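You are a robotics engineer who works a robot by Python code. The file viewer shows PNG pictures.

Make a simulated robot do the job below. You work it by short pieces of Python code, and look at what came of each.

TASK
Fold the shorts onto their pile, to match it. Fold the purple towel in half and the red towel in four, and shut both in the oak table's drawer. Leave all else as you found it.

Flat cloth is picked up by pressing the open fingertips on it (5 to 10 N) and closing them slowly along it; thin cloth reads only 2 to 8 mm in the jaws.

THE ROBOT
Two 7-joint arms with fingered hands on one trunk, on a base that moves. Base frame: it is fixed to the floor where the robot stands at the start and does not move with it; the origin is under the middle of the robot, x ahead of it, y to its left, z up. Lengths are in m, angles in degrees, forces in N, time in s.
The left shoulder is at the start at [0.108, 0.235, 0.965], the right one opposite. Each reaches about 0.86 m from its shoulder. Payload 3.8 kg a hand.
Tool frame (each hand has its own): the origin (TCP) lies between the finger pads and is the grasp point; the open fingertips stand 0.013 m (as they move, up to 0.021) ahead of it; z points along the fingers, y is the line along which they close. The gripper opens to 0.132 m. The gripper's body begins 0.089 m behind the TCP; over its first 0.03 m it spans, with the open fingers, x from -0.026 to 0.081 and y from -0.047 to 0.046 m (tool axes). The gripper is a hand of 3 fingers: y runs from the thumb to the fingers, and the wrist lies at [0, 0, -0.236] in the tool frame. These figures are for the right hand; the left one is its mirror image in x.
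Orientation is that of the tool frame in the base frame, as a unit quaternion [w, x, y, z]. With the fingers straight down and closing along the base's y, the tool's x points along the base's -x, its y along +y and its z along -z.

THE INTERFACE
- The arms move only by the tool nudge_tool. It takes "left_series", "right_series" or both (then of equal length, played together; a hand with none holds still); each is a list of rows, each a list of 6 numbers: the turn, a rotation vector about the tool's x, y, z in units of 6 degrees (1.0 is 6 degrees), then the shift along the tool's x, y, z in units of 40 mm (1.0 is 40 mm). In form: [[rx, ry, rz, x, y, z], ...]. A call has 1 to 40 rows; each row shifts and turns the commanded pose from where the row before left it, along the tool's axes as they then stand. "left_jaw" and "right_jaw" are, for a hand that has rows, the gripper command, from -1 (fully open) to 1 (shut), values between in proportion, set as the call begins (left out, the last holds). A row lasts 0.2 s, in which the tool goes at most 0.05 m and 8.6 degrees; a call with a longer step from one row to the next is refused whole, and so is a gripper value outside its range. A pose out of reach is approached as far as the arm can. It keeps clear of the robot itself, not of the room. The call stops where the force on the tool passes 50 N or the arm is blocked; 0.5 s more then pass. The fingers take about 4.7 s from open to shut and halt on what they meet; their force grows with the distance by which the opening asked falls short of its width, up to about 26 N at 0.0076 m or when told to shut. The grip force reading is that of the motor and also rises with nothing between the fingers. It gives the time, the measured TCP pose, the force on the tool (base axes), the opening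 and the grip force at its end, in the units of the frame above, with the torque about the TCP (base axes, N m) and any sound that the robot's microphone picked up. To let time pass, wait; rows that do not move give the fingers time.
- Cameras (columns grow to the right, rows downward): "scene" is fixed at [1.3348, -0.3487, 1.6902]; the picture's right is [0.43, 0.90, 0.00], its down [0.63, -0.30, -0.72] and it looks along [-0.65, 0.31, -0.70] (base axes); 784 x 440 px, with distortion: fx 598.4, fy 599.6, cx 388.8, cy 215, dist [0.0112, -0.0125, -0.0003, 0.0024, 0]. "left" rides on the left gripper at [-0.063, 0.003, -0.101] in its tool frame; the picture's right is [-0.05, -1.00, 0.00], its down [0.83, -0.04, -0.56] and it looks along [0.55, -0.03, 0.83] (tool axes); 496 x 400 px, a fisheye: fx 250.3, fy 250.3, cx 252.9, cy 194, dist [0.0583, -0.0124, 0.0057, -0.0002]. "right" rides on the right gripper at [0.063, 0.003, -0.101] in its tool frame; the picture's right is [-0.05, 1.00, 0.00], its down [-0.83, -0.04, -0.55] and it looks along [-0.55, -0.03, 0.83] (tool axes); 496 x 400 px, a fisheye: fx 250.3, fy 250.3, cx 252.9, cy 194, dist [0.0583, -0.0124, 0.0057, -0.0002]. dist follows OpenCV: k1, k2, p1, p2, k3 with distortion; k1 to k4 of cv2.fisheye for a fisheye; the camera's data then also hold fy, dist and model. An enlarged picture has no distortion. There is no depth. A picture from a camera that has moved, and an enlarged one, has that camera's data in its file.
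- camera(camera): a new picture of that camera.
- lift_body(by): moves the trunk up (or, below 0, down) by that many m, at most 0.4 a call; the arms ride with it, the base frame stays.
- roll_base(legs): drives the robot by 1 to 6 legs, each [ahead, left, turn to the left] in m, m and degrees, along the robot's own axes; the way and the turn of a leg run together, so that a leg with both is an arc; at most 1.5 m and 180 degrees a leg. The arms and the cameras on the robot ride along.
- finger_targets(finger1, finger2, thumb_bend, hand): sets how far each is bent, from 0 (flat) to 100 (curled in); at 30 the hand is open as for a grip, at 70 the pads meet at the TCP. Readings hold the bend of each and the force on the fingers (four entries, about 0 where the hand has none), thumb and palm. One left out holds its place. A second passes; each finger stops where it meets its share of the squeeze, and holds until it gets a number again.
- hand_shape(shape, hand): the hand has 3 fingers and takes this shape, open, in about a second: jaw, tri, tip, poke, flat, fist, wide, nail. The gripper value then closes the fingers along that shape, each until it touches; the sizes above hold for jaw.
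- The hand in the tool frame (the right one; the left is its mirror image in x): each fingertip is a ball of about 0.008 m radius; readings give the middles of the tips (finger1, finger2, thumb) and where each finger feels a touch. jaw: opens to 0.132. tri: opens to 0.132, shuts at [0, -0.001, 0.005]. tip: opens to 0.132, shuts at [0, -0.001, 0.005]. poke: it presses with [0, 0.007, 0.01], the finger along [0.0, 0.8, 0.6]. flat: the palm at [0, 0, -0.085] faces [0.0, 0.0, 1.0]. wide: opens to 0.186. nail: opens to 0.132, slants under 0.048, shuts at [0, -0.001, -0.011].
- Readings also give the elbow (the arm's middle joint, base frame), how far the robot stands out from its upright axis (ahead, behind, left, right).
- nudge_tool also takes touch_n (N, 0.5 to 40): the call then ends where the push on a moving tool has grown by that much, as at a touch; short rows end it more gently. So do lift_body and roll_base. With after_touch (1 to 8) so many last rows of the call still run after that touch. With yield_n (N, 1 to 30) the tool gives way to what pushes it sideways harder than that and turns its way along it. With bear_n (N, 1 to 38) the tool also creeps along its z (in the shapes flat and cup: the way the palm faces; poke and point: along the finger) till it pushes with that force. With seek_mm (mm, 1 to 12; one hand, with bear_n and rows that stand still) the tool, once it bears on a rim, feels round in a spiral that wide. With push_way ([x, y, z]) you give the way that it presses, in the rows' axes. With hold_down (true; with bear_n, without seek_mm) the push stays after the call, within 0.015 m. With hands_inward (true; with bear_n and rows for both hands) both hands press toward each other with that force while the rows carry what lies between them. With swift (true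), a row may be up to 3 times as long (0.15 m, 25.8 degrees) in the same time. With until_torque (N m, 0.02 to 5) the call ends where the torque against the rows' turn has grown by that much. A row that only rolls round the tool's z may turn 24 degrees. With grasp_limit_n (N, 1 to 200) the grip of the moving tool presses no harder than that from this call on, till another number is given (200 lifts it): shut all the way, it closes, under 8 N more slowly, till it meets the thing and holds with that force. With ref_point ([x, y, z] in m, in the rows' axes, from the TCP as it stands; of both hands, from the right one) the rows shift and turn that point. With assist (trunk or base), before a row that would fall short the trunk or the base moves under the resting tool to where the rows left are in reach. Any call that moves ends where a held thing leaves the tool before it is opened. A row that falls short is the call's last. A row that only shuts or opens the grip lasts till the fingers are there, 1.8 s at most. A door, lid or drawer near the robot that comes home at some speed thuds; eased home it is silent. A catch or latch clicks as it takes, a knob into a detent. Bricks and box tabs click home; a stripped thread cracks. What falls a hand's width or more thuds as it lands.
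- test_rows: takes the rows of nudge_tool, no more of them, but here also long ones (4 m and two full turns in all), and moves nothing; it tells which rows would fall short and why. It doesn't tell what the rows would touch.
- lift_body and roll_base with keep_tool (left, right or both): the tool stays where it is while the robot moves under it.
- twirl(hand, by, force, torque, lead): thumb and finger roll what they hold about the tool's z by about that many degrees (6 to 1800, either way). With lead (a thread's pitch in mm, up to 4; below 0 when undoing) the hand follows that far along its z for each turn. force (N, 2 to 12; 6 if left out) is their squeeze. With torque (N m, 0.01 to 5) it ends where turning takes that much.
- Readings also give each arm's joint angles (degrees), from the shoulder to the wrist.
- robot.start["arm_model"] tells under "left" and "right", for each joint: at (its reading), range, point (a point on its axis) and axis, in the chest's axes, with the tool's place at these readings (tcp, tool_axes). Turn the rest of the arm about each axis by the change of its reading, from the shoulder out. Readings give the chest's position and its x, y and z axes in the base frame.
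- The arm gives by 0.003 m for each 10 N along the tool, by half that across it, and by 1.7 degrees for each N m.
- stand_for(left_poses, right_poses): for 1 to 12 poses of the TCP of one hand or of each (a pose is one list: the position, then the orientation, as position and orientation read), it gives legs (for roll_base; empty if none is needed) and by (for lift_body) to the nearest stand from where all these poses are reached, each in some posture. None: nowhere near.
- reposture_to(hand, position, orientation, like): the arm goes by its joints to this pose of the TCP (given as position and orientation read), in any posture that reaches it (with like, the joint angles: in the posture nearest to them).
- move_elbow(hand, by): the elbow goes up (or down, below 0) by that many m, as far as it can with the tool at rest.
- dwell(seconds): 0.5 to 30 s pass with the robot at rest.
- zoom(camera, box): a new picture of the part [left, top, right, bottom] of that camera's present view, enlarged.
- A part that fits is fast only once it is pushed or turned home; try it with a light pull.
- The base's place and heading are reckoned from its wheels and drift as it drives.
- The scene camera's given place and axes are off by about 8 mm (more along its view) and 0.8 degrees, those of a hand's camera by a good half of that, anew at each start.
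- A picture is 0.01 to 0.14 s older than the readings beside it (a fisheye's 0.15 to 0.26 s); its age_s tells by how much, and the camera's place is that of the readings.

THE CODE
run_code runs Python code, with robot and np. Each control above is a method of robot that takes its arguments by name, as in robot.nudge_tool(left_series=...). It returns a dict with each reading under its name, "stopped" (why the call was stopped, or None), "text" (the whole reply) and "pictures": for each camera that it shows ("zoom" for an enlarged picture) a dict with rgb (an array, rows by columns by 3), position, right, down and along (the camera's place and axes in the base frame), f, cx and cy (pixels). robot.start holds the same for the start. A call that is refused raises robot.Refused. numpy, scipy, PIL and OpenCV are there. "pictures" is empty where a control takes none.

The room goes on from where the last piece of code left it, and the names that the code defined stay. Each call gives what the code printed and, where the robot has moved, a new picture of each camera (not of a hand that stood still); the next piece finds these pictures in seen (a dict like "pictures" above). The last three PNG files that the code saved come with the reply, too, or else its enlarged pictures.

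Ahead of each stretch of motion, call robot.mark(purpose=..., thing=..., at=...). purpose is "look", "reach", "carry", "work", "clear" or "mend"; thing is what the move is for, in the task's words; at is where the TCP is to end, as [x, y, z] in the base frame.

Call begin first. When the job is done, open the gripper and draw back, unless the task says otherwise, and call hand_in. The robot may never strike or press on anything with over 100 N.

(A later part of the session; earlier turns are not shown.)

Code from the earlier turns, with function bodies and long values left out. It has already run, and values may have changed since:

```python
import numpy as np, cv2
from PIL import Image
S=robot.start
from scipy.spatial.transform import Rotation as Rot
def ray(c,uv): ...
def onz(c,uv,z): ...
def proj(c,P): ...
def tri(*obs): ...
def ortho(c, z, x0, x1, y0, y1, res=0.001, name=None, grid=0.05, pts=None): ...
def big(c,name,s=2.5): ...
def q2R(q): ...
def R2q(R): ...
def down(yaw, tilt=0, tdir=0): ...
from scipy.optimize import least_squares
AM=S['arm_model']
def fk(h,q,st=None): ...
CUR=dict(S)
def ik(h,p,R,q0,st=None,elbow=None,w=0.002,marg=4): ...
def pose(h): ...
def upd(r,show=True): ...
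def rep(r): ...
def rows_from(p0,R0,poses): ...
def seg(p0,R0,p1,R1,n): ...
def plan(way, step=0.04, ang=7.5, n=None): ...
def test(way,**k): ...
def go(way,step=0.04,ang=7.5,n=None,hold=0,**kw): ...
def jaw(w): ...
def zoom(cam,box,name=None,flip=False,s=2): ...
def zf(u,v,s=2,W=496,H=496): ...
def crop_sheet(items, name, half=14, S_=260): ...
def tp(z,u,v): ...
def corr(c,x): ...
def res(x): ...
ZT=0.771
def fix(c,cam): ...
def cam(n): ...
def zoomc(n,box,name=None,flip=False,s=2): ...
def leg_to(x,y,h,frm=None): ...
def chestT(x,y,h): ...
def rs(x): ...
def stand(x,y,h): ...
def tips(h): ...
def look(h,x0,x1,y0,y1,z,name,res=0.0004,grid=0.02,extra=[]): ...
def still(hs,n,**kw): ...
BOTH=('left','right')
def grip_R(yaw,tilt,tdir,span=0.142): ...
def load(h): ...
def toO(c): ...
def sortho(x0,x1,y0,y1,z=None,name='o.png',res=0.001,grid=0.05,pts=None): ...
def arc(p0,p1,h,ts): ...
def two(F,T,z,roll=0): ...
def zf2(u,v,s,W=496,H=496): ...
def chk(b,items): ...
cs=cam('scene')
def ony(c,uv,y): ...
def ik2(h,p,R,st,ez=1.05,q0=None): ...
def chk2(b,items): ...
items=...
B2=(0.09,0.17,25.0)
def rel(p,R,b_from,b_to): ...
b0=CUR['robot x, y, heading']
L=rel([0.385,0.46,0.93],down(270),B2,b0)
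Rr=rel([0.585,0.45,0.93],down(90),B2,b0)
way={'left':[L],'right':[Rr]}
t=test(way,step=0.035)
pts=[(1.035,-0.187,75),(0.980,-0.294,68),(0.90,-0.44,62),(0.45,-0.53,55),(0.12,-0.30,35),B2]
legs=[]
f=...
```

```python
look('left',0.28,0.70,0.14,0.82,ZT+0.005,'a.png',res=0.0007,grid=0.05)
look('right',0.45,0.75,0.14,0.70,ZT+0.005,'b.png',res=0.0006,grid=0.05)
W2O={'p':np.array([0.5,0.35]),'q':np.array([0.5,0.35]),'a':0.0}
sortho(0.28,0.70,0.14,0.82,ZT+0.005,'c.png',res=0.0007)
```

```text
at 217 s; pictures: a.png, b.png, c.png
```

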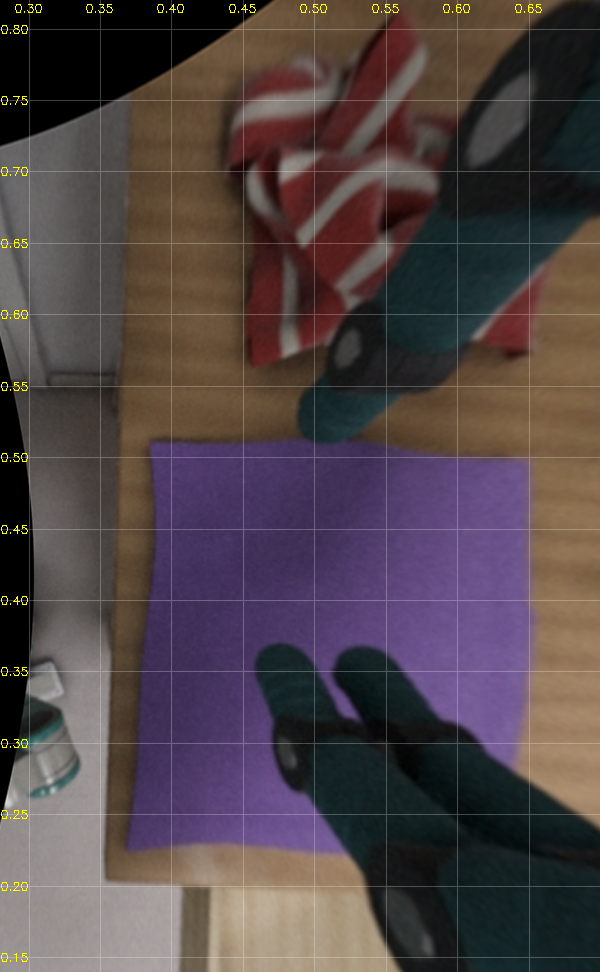

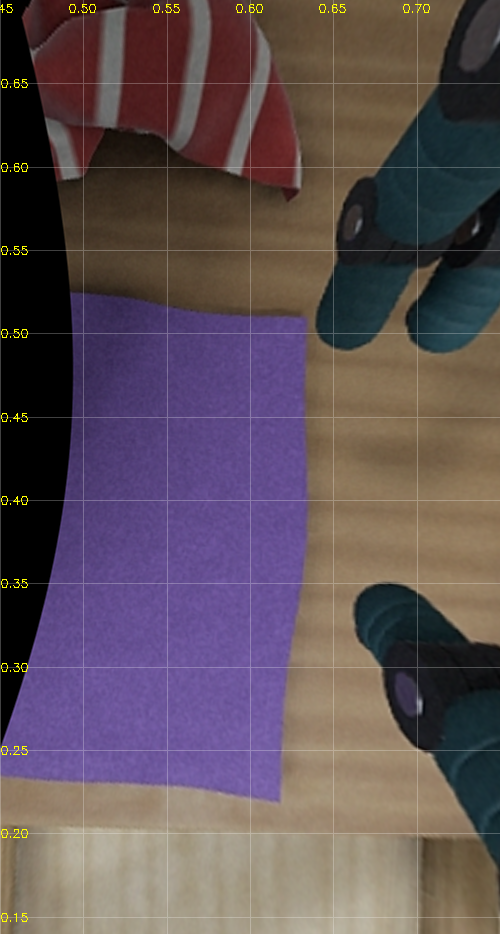

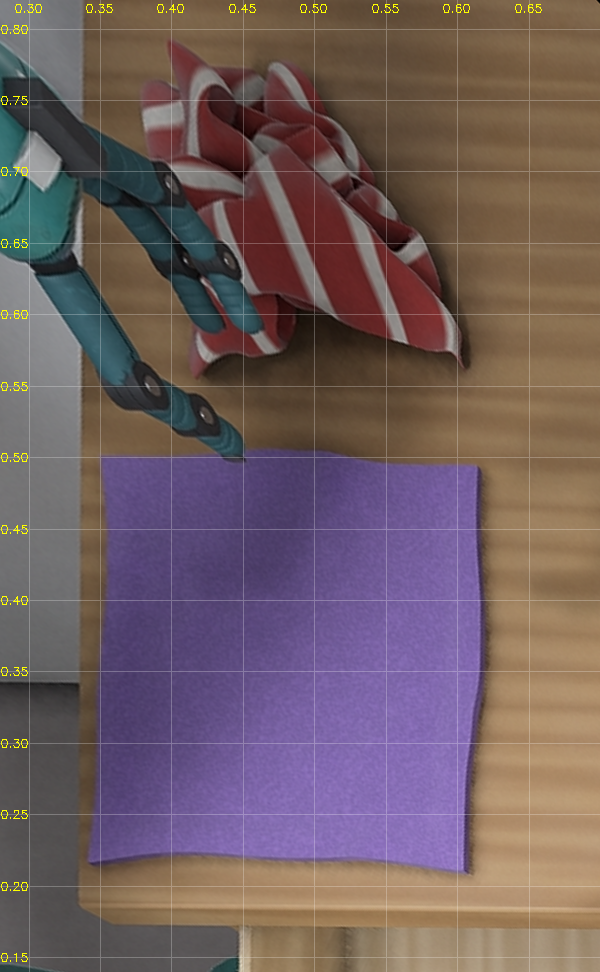

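```python
z=zoomc('scene',(480,70,620,180))
im=cv2.resize(z['rgb'],None,fx=1.6,fy=1.6,interpolation=cv2.INTER_CUBIC)
for h in BOTH:
    for p in tips(h):
        uv=(proj(z,[p])[0]+.5)*1.6-.5; print(h,p.round(4),uv.round()); cv2.circle(im,tuple(int(v) for v in uv),3,(255,255,0),-1)
Image.fromarray(im).save('a.png'); print(im.shape)
```

```text
left [0.394  0.407  0.9247] [377. 229.]
left [0.4187 0.4054 0.9245] [412. 265.]
left [0.4077 0.4789 0.9254] [566. 200.]
right [0.5956 0.4644 0.9247] [865. 500.]
right [0.6194 0.4654 0.9254] [914. 539.]
right [0.6058 0.3915 0.9266] [703. 571.]
(709, 1254, 3)
at 217 s; pictures: a.png
```

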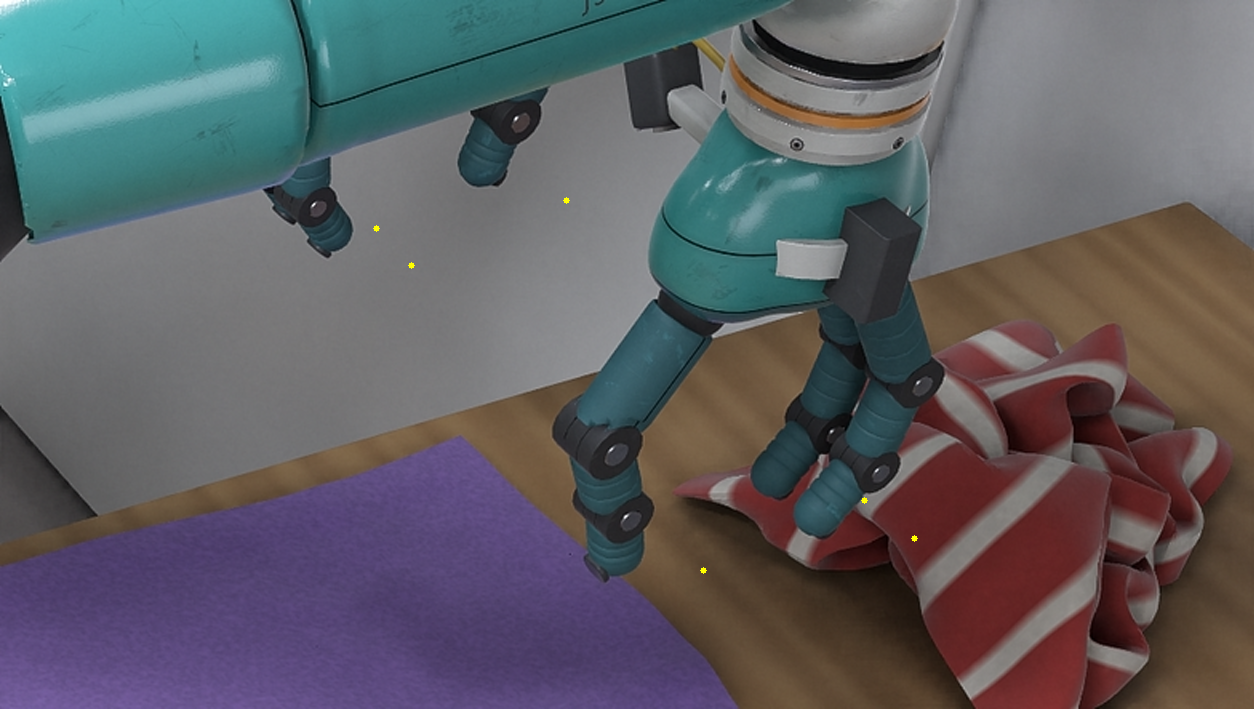

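```python
obs={('left',1):(331,233),('left',2):(480,165),('right',0):(772,478),('right',1):(817,516),('right',2):(619,555)}
for (h,i),uv in obs.items():
    p=tips(h)[i]; w=onz(z,[((uv[0]+.5)/1.6-.5,(uv[1]+.5)/1.6-.5)],p[2])[0]
    print(h,i,p.round(4),w.round(4),(p-w).round(4))
# triangulate the far right corner, the near left corners
cl=cam('left'); cr=cam('right')
zl=zoomc('left',(280,60,380,130),'a.png',s=1.5); zr=zoomc('right',(300,100,400,170),'b.png',s=1.5)
```

```text
left 1 [0.4187 0.4054 0.9245] [0.3895 0.3906 0.9245] [0.0292 0.0148 0.    ]
left 2 [0.4077 0.4789 0.9254] [0.3754 0.4639 0.9254] [0.0323 0.015  0.    ]
right 0 [0.5956 0.4644 0.9247] [0.5732 0.4441 0.9247] [0.0224 0.0204 0.    ]
right 1 [0.6194 0.4654 0.9254] [0.5967 0.444  0.9254] [0.0228 0.0213 0.    ]
right 2 [0.6058 0.3915 0.9266] [0.588  0.3717 0.9266] [0.0178 0.0198 0.    ]
at 217 s; pictures: a.png, b.png
```

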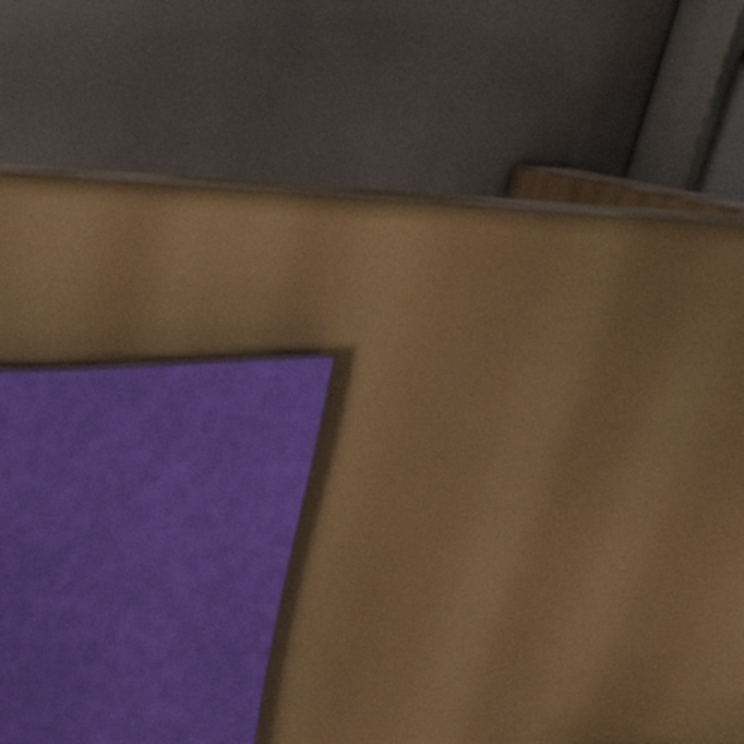

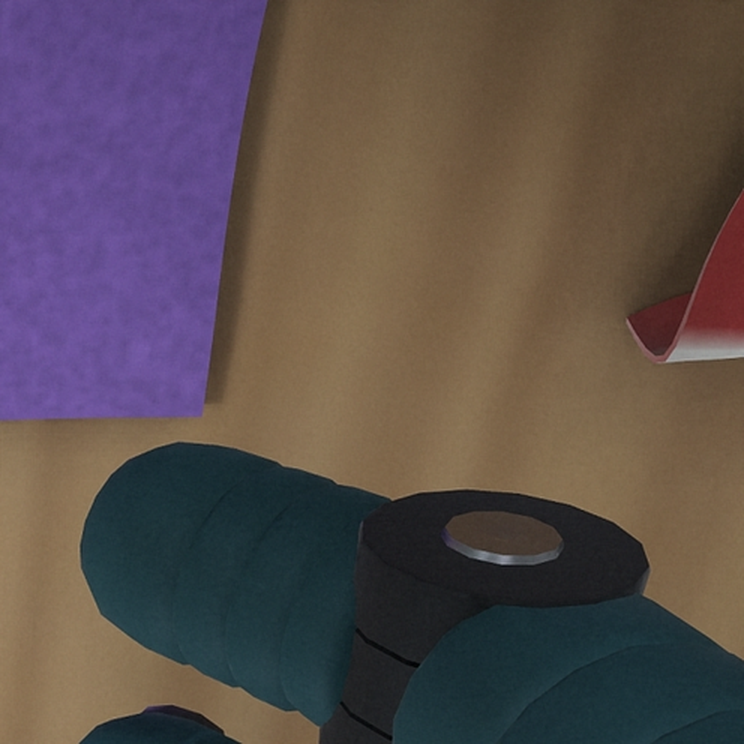

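```python
W2O={'p':np.array([0.5,0.43]),'q':np.array([0.526,0.445]),'a':-1.4}
T0={h:np.array(CUR[h+'_ft_torque']) for h in BOTH}
pl,Rl,wl=two(np.array([0.411,0.459]),np.array([0.413,0.531]),0.795,4)
pr,Rr,wr=two(np.array([0.607,0.530]),np.array([0.605,0.458]),0.80,-2.5)
print(pl,wl,pr,wr)
way={'left':[(pl+[0,0,0.03],Rl),(pl,Rl)],'right':[(pr+[0,0,0.03],Rr),(pr,Rr)]}
t=test(way,step=[0.035,0.015])
# fold path, tested from here as well
def pf(s,z,tilt): 
    return ((np.array([0.411-0.015*s,0.47-0.215*s,z]),down(268,tilt,88)),(np.array([0.605-0.015*s,0.468-0.215*s,z+0.004]),down(88,tilt,88)))
F=[pf(0.02,0.82,0),pf(0.2,0.87,5),pf(0.5,0.89,20),pf(0.8,0.86,35),pf(1.0,0.81,45)]
t2=test({'left':way['left']+[f[0] for f in F],'right':way['right']+[f[1] for f in F]})
if 'every row' in t['text']:
    robot.mark(purpose='reach',thing='purple towel',at=pr.tolist())
    go(way,step=[0.035,0.015])
    look('left',0.34,0.52,0.42,0.60,ZT+0.005,'a.png',res=0.0003,grid=0.02,extra=tips('left'))
    look('right',0.54,0.70,0.42,0.60,ZT+0.010,'b.png',res=0.0003,grid=0.02,extra=tips('right'))
```

```text
[0.412 0.495 0.795] 0.05552777242147644 [0.606 0.494 0.8  ] 0.05552777242147644
every row is in reach
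left fingertips at the last pose, as now bent (base frame): [[0.399, 0.459, 0.792], [0.423, 0.458, 0.792], [0.413, 0.532, 0.788]]
right fingertips at the last pose, as now bent (base frame): [[0.595, 0.53, 0.793], [0.619, 0.529, 0.793], [0.605, 0.457, 0.798]]
left hand would fall short: row 11, 12, 13 (row 11: joint 1, 7 at its end (1 is at the shoulder); short by 0.009 m and 2.0 degrees; the last pose is in reach with the trunk moved by 0.05 m; with assist the robot looks for a place from which the rows are in reach)
left fingertips at the last pose, as now bent (base frame): [[0.383, 0.233, 0.781], [0.407, 0.233, 0.781], [0.397, 0.284, 0.833]]
right fingertips at the last pose, as now bent (base frame): [[0.579, 0.282, 0.836], [0.603, 0.282, 0.836], [0.589, 0.23, 0.785]]
t 218.3 stopped=None base=[0.1073, 0.1632, 24.4] chest=[0.1618, 0.1845, 0.967]
 l p=[0.4118, 0.4951, 0.7949] F=[-0.2, 0.0, 0.5] w=0.0559 g=0.0 q=[116.5, 81.4, -67.6, 128.6, -75.8, 87.9, 139.1] el=[0.2022, 0.723, 1.0212]
 r p=[0.6062, 0.4942, 0.7997] F=[0.0, 0.1, -0.2] w=0.0559 g=0.1 q=[139.6, 14.3, -93.7, 41.2, 112.0, -90.2, -9.4] el=[0.5231, 0.218, 1.0369]
 extra {"left joints allow a turn about the tool's z of": [310.0, -30.0], "right joints allow a turn about the tool's z of": [190.0, -160.0], 'stops so far': 2}
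at 218 s; pictures: scene, right, left, a.png, b.png
```

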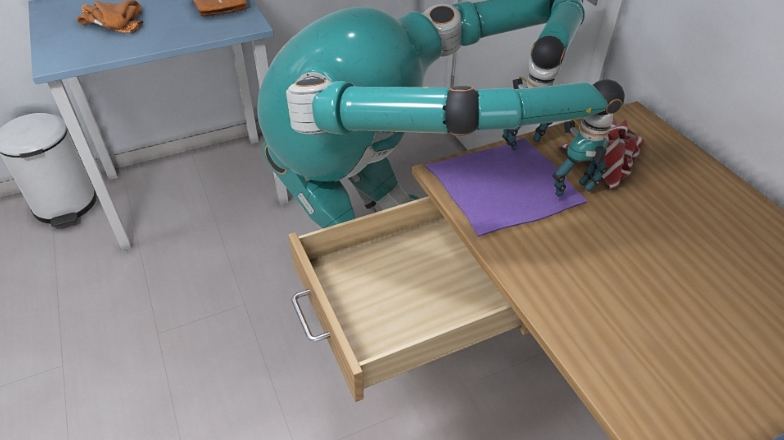

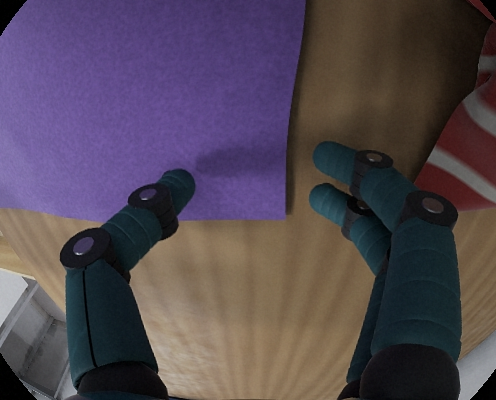

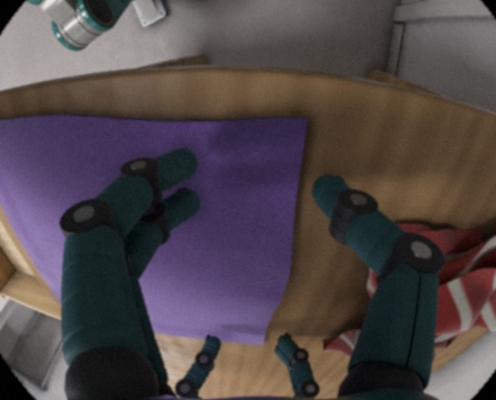

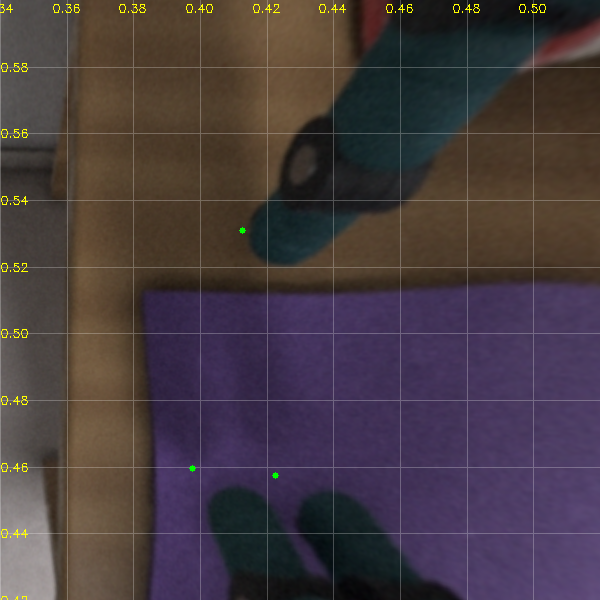

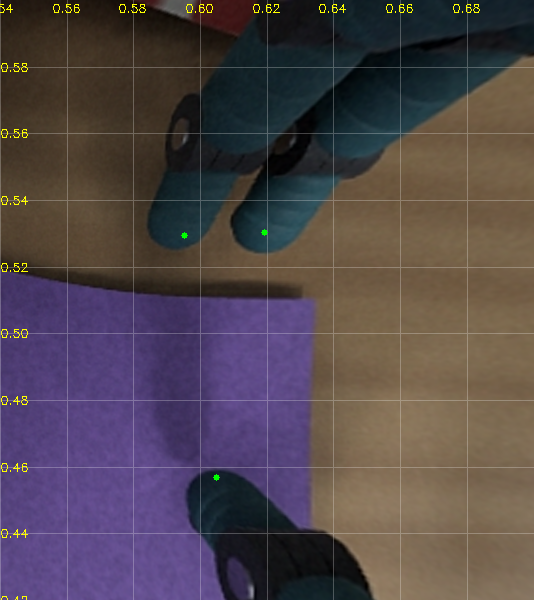

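```python
go({'left':[(pose('left')[0]-[0,0,0.006],Rl)],'right':[(pose('right')[0]-[0,0,0.006],Rr)]},n=1,hold=6,bear_n=7)
for h in BOTH: print(h,load(h))
```

```text
t 220.0 stopped=None base=[0.1073, 0.1632, 24.4] chest=[0.1613, 0.1837, 0.9672]
 l p=[0.4114, 0.4945, 0.7837] F=[-1.0, 0.3, 7.7] w=0.0557 g=0.0 q=[115.1, 81.1, -68.1, 129.1, -77.7, 86.7, 139.7] el=[0.203, 0.7239, 1.0159]
 r p=[0.6056, 0.4939, 0.7897] F=[0.1, -0.8, 8.0] w=0.0555 g=0.0 q=[138.6, 15.3, -93.5, 43.7, 111.1, -88.2, -8.1] el=[0.5279, 0.2139, 1.0331]
 extra {'left_mean force': [-0.73, 0.28, 5.58], 'left_touch': [None, None, [-0.0016, -0.0409, 0.0141]], 'right_mean force': [-0.11, -0.15, 6.22], 'right_touch': [[0.0088, 0.0359, 0.015], [-0.0137, 0.0341, 0.0138], None], "left joints allow a turn about the tool's z of": [310.0, -30.0], "right joints allow a turn about the tool's z of": [190.0, -160.0], 'stops so far': 2}
left {'F': array([-1. ,  0.2, -7.7]), 'T': array([ 0.29,  0.  , -0.02]), 'y': -0.038, 'tips': [[0.3976, 0.4588, 0.7811], [0.4223, 0.457, 0.781], [0.4121, 0.5304, 0.777]]}
right {'F': array([-0.2, -1.1, -8. ]), 'T': array([-0.2 , -0.04,  0.01]), 'y': 0.025, 'tips': [[0.5947, 0.5294, 0.783], [0.6186, 0.5273, 0.7833], [0.6043, 0.4565, 0.7874]]}
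at 220 s; pictures: scene, right, left
```

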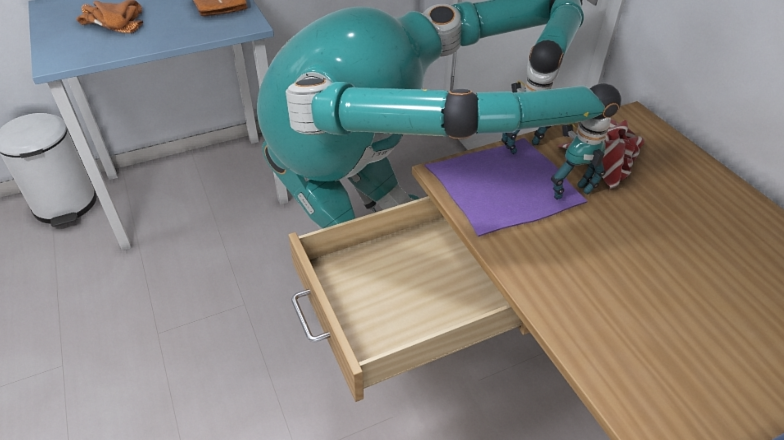

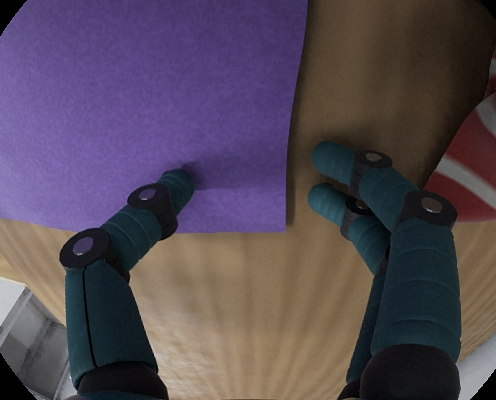

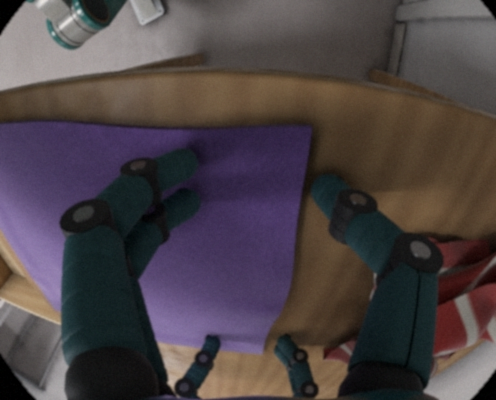

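```python
robot.mark(purpose='work',thing='purple towel',at=[0.59,0.253,0.812])
_,Rl2,_=two(np.array([0.411,0.459]),np.array([0.413,0.531]),0.795,1.2)
_,Rr2,_=two(np.array([0.607,0.530]),np.array([0.605,0.458]),0.80,-0.8)
a=pose('left')[0]; b=pose('right')[0]
go({'left':[(a+[0,-0.003,-0.001],Rl2),(a+[-0.0005,-0.025,-0.001],Rl2)],'right':[(b+[0,-0.003,-0.001],Rr2),(b+[-0.0005,-0.025,-0.001],Rr2)]},n=[1,9],hold=3,bear_n=7,left_jaw=1,right_jaw=1)
zoom('left',(150,80,350,280),'a.png',s=1.6); zoom('right',(150,80,350,280),'b.png',s=1.6); zoom('scene',(480,110,630,220),'c.png',s=1.5)
```

```text
t 223.1 stopped=None base=[0.1073, 0.1632, 24.4] chest=[0.1615, 0.1841, 0.9671]
 l p=[0.4119, 0.4693, 0.7838] F=[0.1, -1.0, 5.4] w=0.0006 g=26.2 q=[116.8, 76.1, -68.3, 130.6, -78.8, 88.4, 145.9] el=[0.2299, 0.715, 1.014]
 r p=[0.6044, 0.4705, 0.79] F=[-0.7, 1.2, 6.6] w=0.0 g=25.7 q=[138.5, 22.8, -92.9, 56.5, 110.3, -85.7, -3.1] el=[0.5529, 0.181, 1.044]
 extra {'left_mean force': [-0.4, -1.16, 7.43], 'right_mean force': [0.33, 1.48, 7.89], "left joints allow a turn about the tool's z of": [320.0, -20.0], "right joints allow a turn about the tool's z of": [180.0, -170.0], 'stops so far': 2}
at 223 s; pictures: scene, right, left, a.png, b.png, c.png
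```

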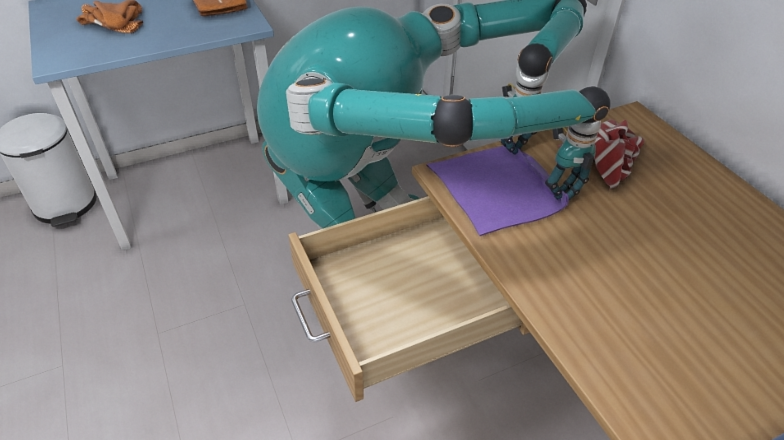

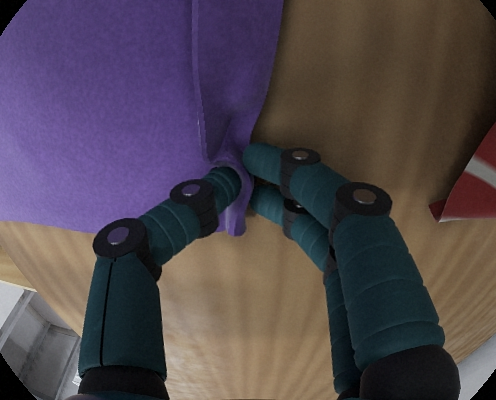

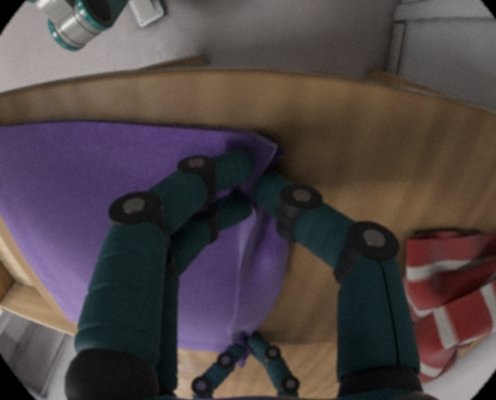

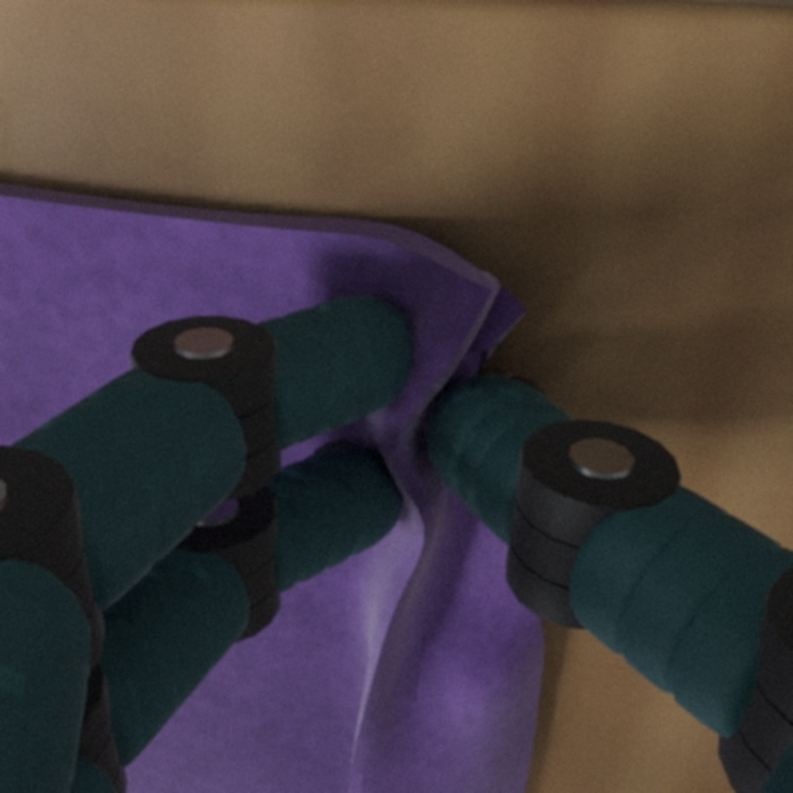

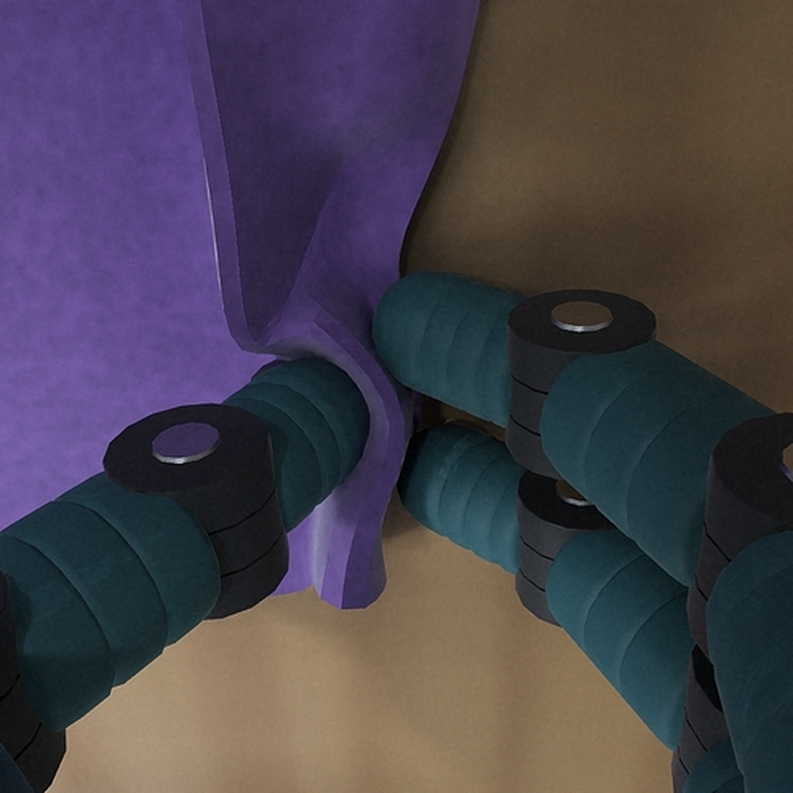

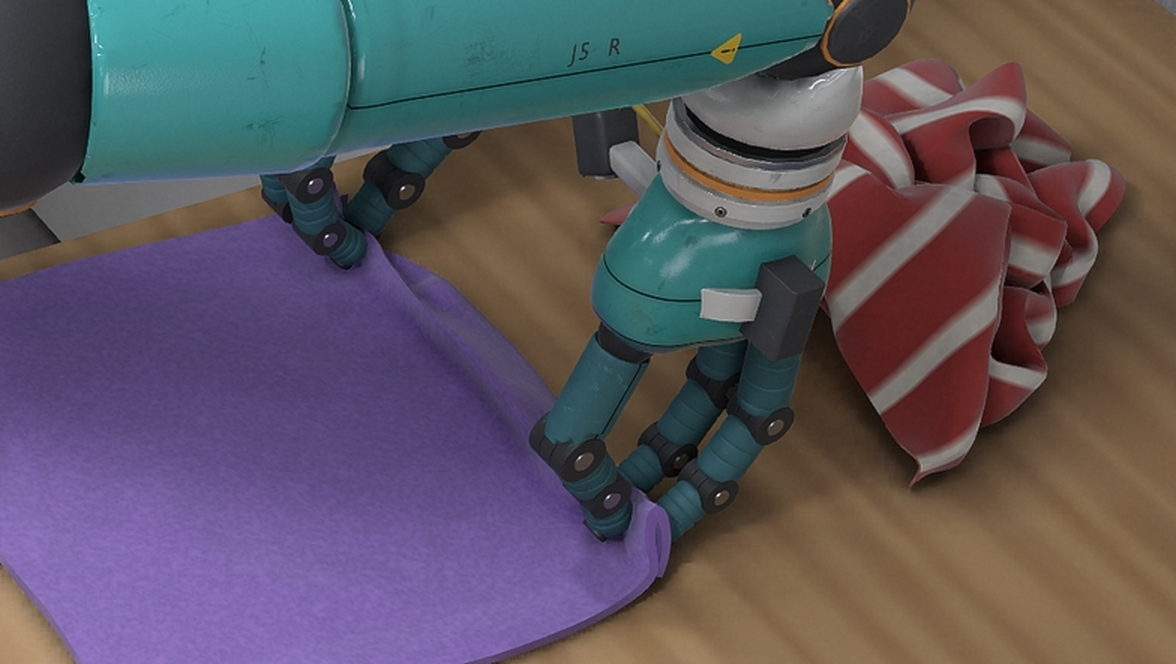

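```python
def pf(y,z,tilt,dl=0):
    s=(0.469-y)/0.192
    return ((np.array([0.4115-0.012*s,y,z]),down(268+dl,tilt,88)),(np.array([0.6045-0.012*s,y-0.001,z+0.005]),down(88,tilt,88)))
F=[pf(0.466,0.80,0),pf(0.44,0.84,5,-2),pf(0.37,0.862,20,-8),pf(0.31,0.842,34,-12),pf(0.285,0.818,42,-12),pf(0.277,0.802,45,-12)]
t=test({'left':[f[0] for f in F],'right':[f[1] for f in F]},step=0.02)
```

```text
every row is in reach
left fingertips at the last pose, as now bent (base frame): [[0.387, 0.278, 0.792], [0.41, 0.273, 0.788], [0.402, 0.284, 0.802]]
right fingertips at the last pose, as now bent (base frame): [[0.582, 0.281, 0.802], [0.606, 0.281, 0.803], [0.594, 0.268, 0.793]]
at 223 s; pictures: scene
```

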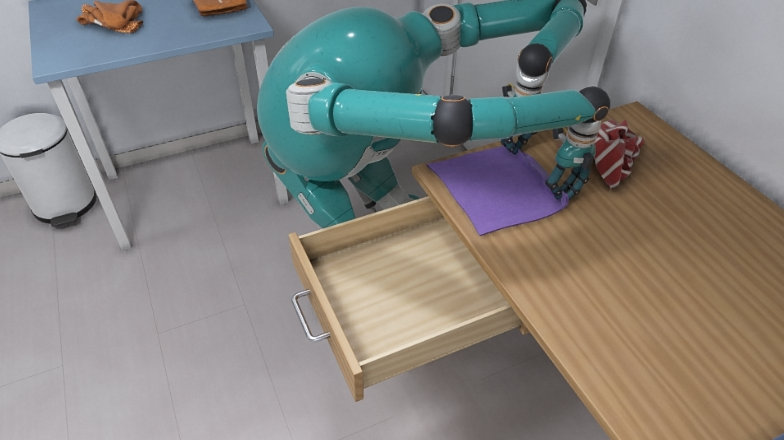

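```python
go({'left':[f[0] for f in F[:-1]],'right':[f[1] for f in F[:-1]]},step=0.02)
big(cam('left'),'a.png',2); big(cam('right'),'b.png',2); zoom('scene',(410,110,600,250),'c.png',s=1.5)
```

```text
t 226.6 stopped=None base=[0.1072, 0.1631, 24.4] chest=[0.1618, 0.1846, 0.967]
 l p=[0.4006, 0.2853, 0.8145] F=[-0.2, 0.2, 0.1] w=0.0 g=25.8 q=[158.4, 12.8, -96.2, 109.5, -63.6, 101.1, 171.4] el=[0.3929, 0.3892, 1.133]
 r p=[0.5947, 0.2819, 0.8201] F=[0.3, 0.4, 0.4] w=0.0 g=26.2 q=[123.7, 87.9, -85.1, 129.3, 94.7, -38.8, 6.2] el=[0.5732, -0.171, 1.0399]
 extra {"left joints allow a turn about the tool's z of": [350.0, 0.0], "right joints allow a turn about the tool's z of": [160.0, -180.0], 'stops so far': 2}
at 227 s; pictures: scene, right, left, a.png, b.png, c.png
```

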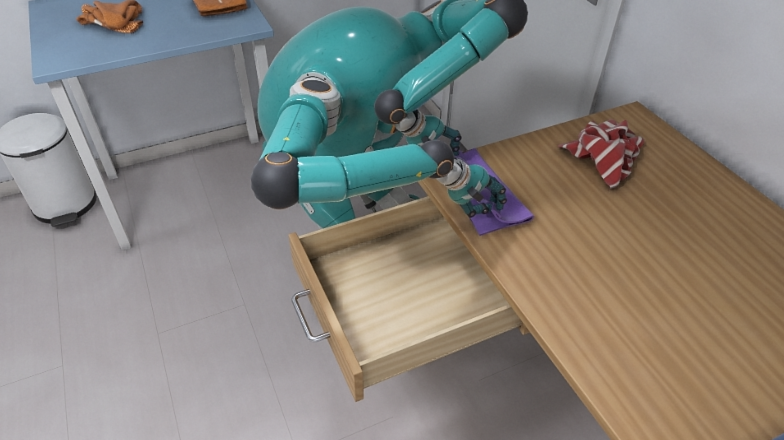

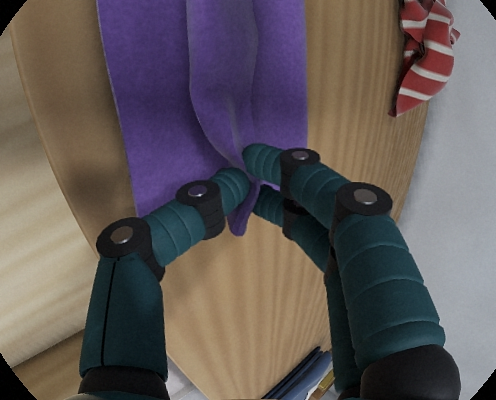

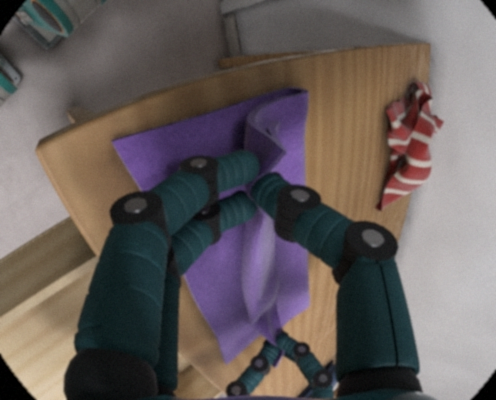

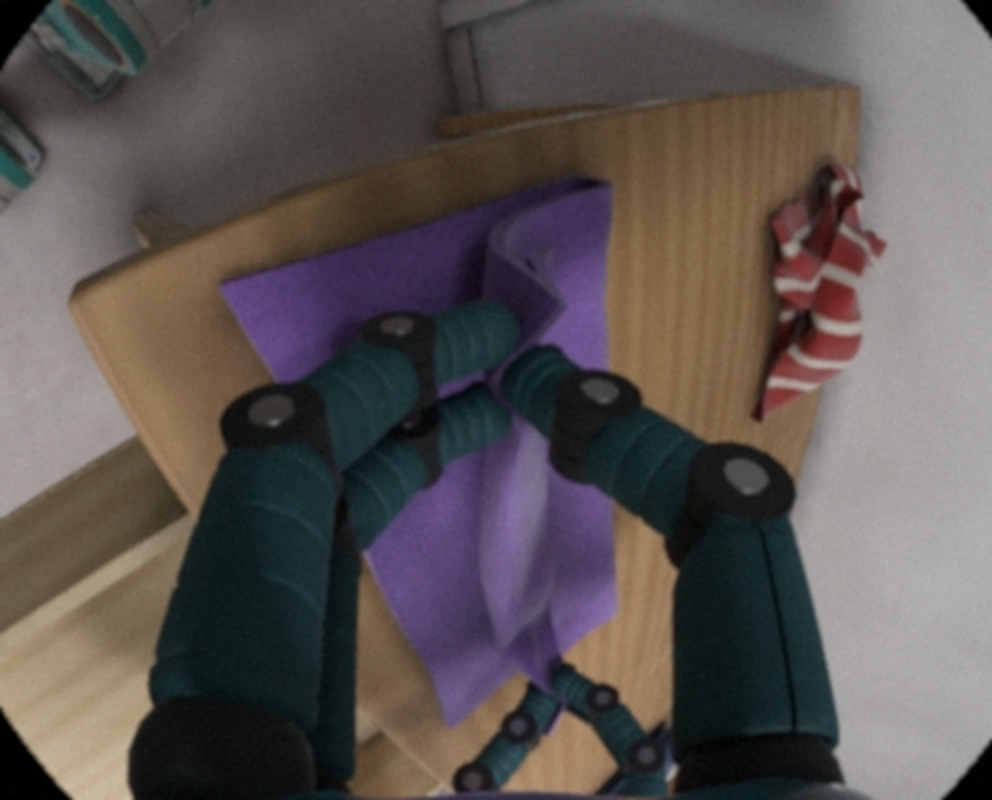

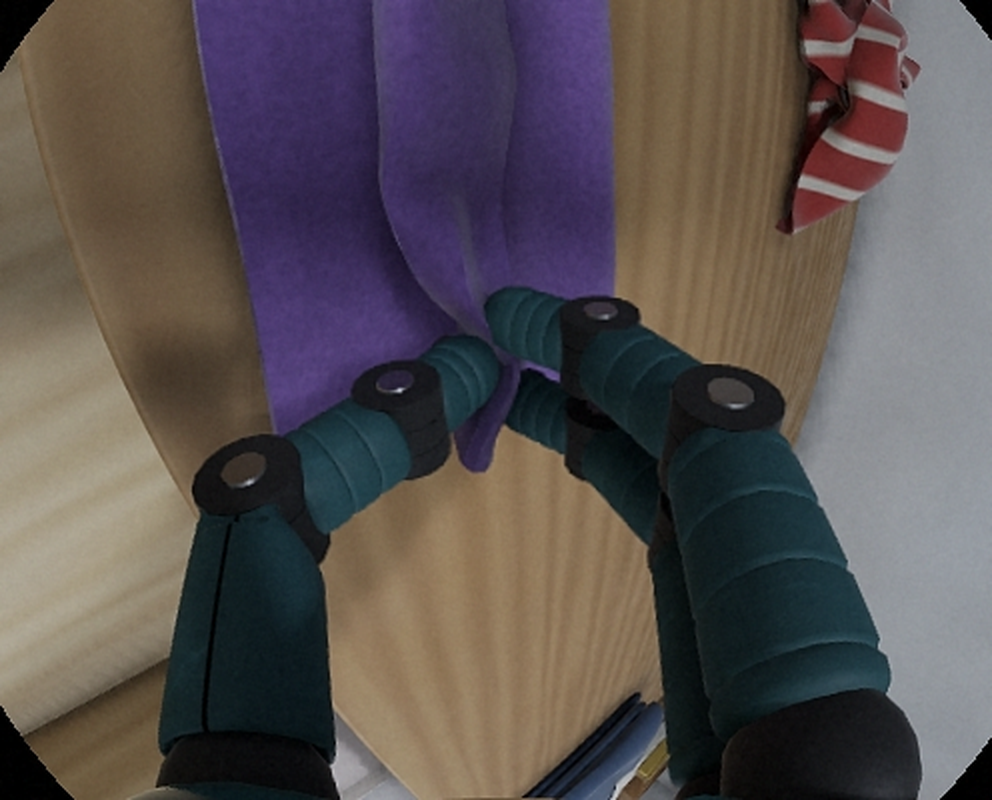

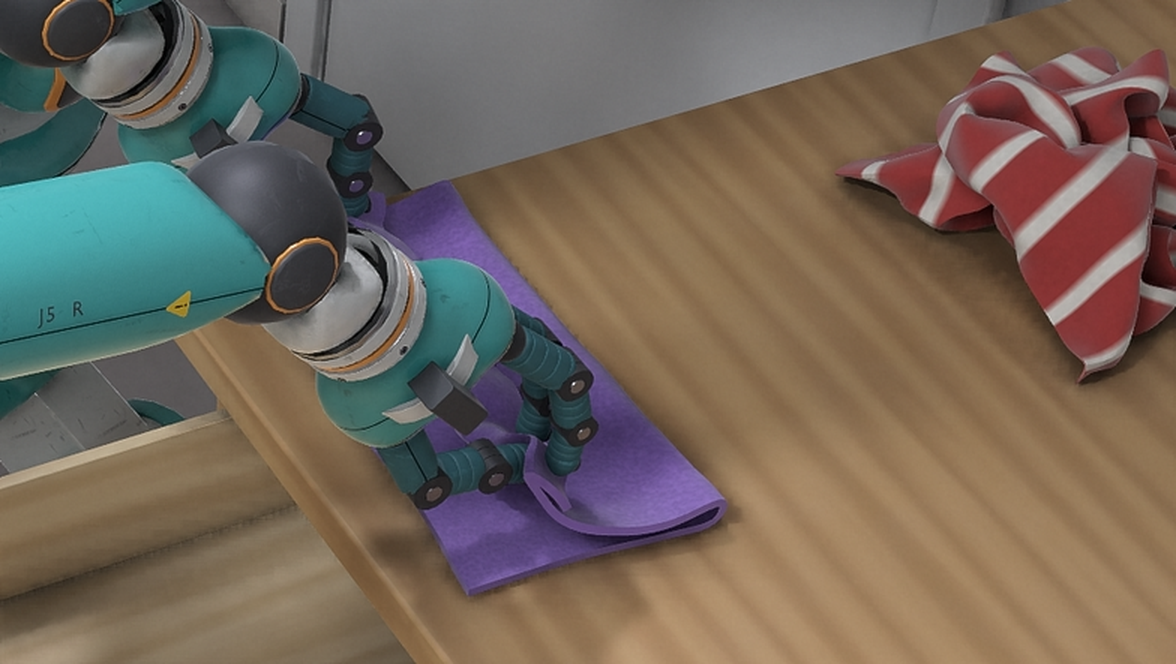

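```python
look('left',0.33,0.68,0.18,0.44,ZT+0.008,'a.png',res=0.0004,grid=0.02)
look('right',0.40,0.68,0.18,0.44,ZT+0.012,'b.png',res=0.0004,grid=0.02)
sortho(0.33,0.68,0.18,0.44,ZT+0.008,'c.png',res=0.0004,grid=0.02);
```

```text
at 227 s; pictures: a.png, b.png, c.png
```

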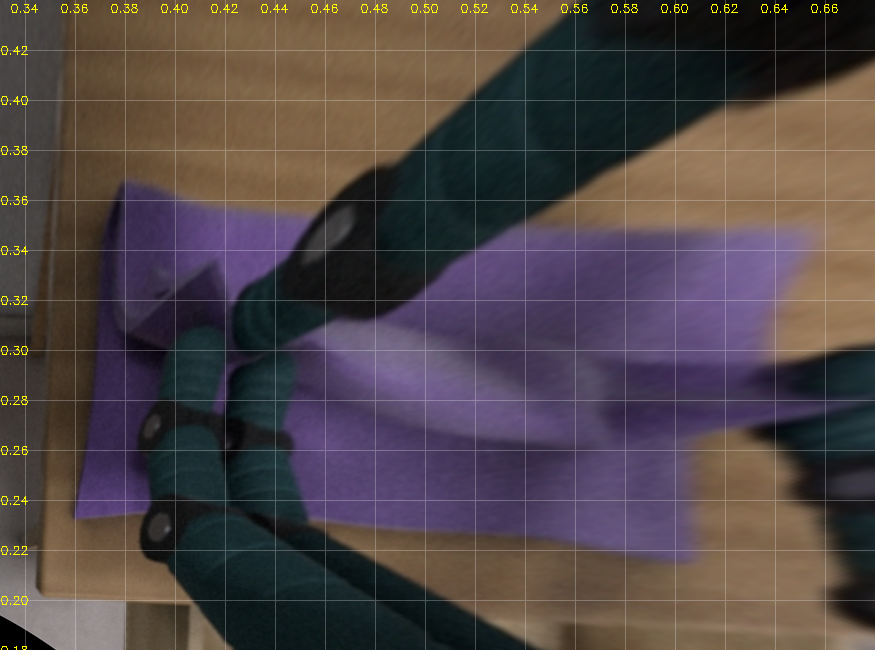

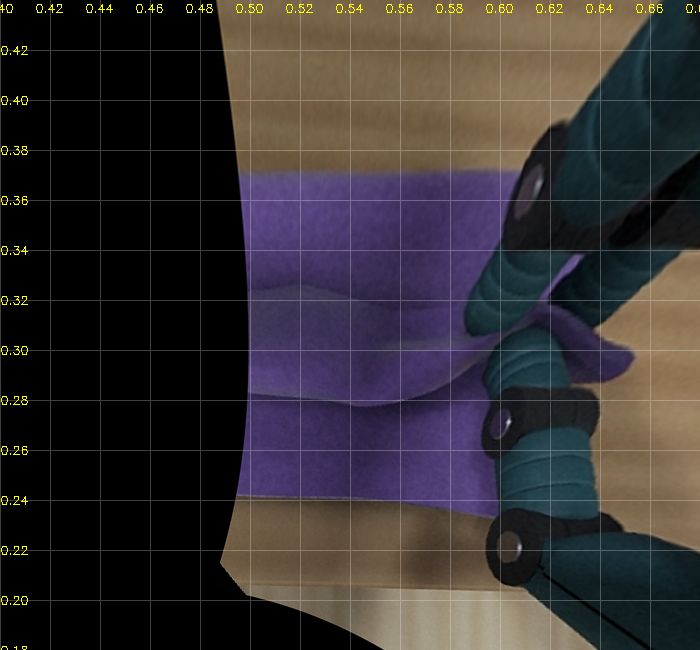

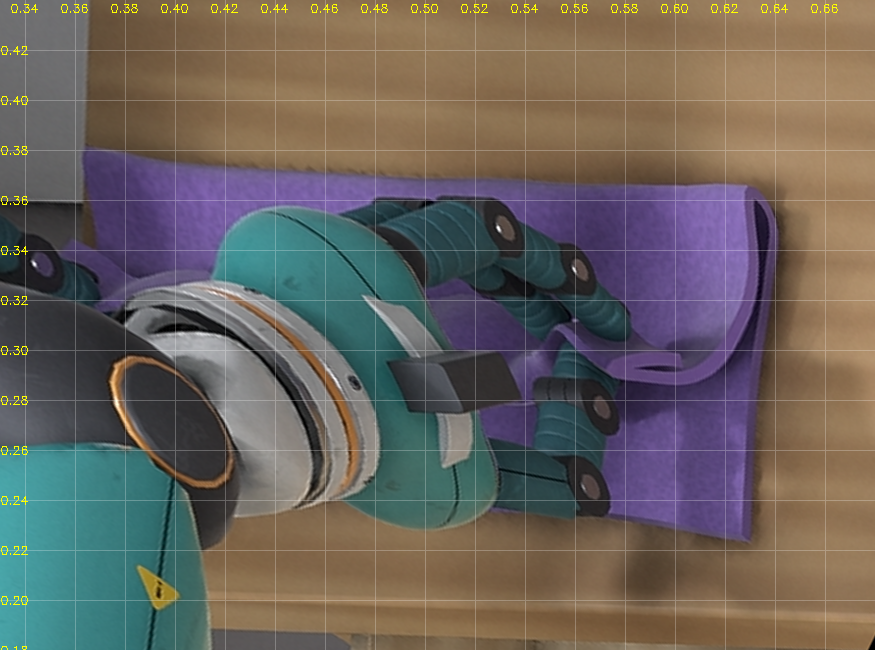

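```python
def pf(y,z,tilt,dl=0):
    return ((np.array([0.400,y,z]),down(268+dl,tilt,88)),(np.array([0.594,y-0.001,z+0.005]),down(88,tilt,88)))
f=pf(0.283,0.798,42,-13)
go({'left':[f[0]],'right':[f[1]]},step=0.008)
robot.mark(purpose='clear',thing='purple towel',at=[0.594,0.21,0.80])
f=pf(0.283,0.802,38,-13)
go({'left':[f[0]],'right':[f[1]]},n=4,left_jaw=jaw(0.022),right_jaw=jaw(0.022))
big(cam('left'),'a.png',2); big(cam('right'),'b.png',2); zoom('scene',(410,110,600,250),'c.png',s=1.5)
print(tips('left'),tips('right'))
```

```text
t 227.8 stopped=None base=[0.1073, 0.1632, 24.4] chest=[0.1619, 0.1845, 0.967]
 l p=[0.4001, 0.2831, 0.7978] F=[-0.1, -0.2, 0.4] w=0.0 g=25.7 q=[156.7, 11.3, -97.3, 109.2, -64.9, 100.0, 171.0] el=[0.399, 0.3848, 1.1209]
 r p=[0.5942, 0.2827, 0.8027] F=[0.3, 0.5, 0.0] w=0.0 g=25.9 q=[121.7, 87.1, -86.1, 129.7, 90.4, -37.3, 8.7] el=[0.576, -0.1691, 1.034]
 extra {"left joints allow a turn about the tool's z of": [350.0, 0.0], "right joints allow a turn about the tool's z of": [160.0, -180.0], 'stops so far': 2}
t 229.0 stopped=None base=[0.1073, 0.1632, 24.4] chest=[0.1618, 0.1845, 0.967]
 l p=[0.3993, 0.2826, 0.8024] F=[-0.1, 0.3, 0.2] w=0.0226 g=0.1 q=[156.6, 14.6, -95.5, 111.8, -65.5, 98.0, 170.8] el=[0.3971, 0.402, 1.1281]
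 r p=[0.5934, 0.2817, 0.8068] F=[0.3, 0.3, -0.1] w=0.0232 g=0.1 q=[124.1, 85.5, -85.6, 128.8, 92.2, -42.6, 9.0] el=[0.58, -0.159, 1.039]
 extra {"left joints allow a turn about the tool's z of": [350.0, 0.0], "right joints allow a turn about the tool's z of": [160.0, -180.0], 'stops so far': 2}
[[0.3835752  0.27355143 0.78836276]
 [0.4063126  0.26873574 0.78559328]
 [0.40444337 0.3003217  0.81131668]] [[0.58239012 0.30081832 0.81473488]
 [0.60507353 0.29997971 0.81497869]
 [0.59315394 0.26833203 0.79142285]]
at 229 s; pictures: scene, right, left, a.png, b.png, c.png
```

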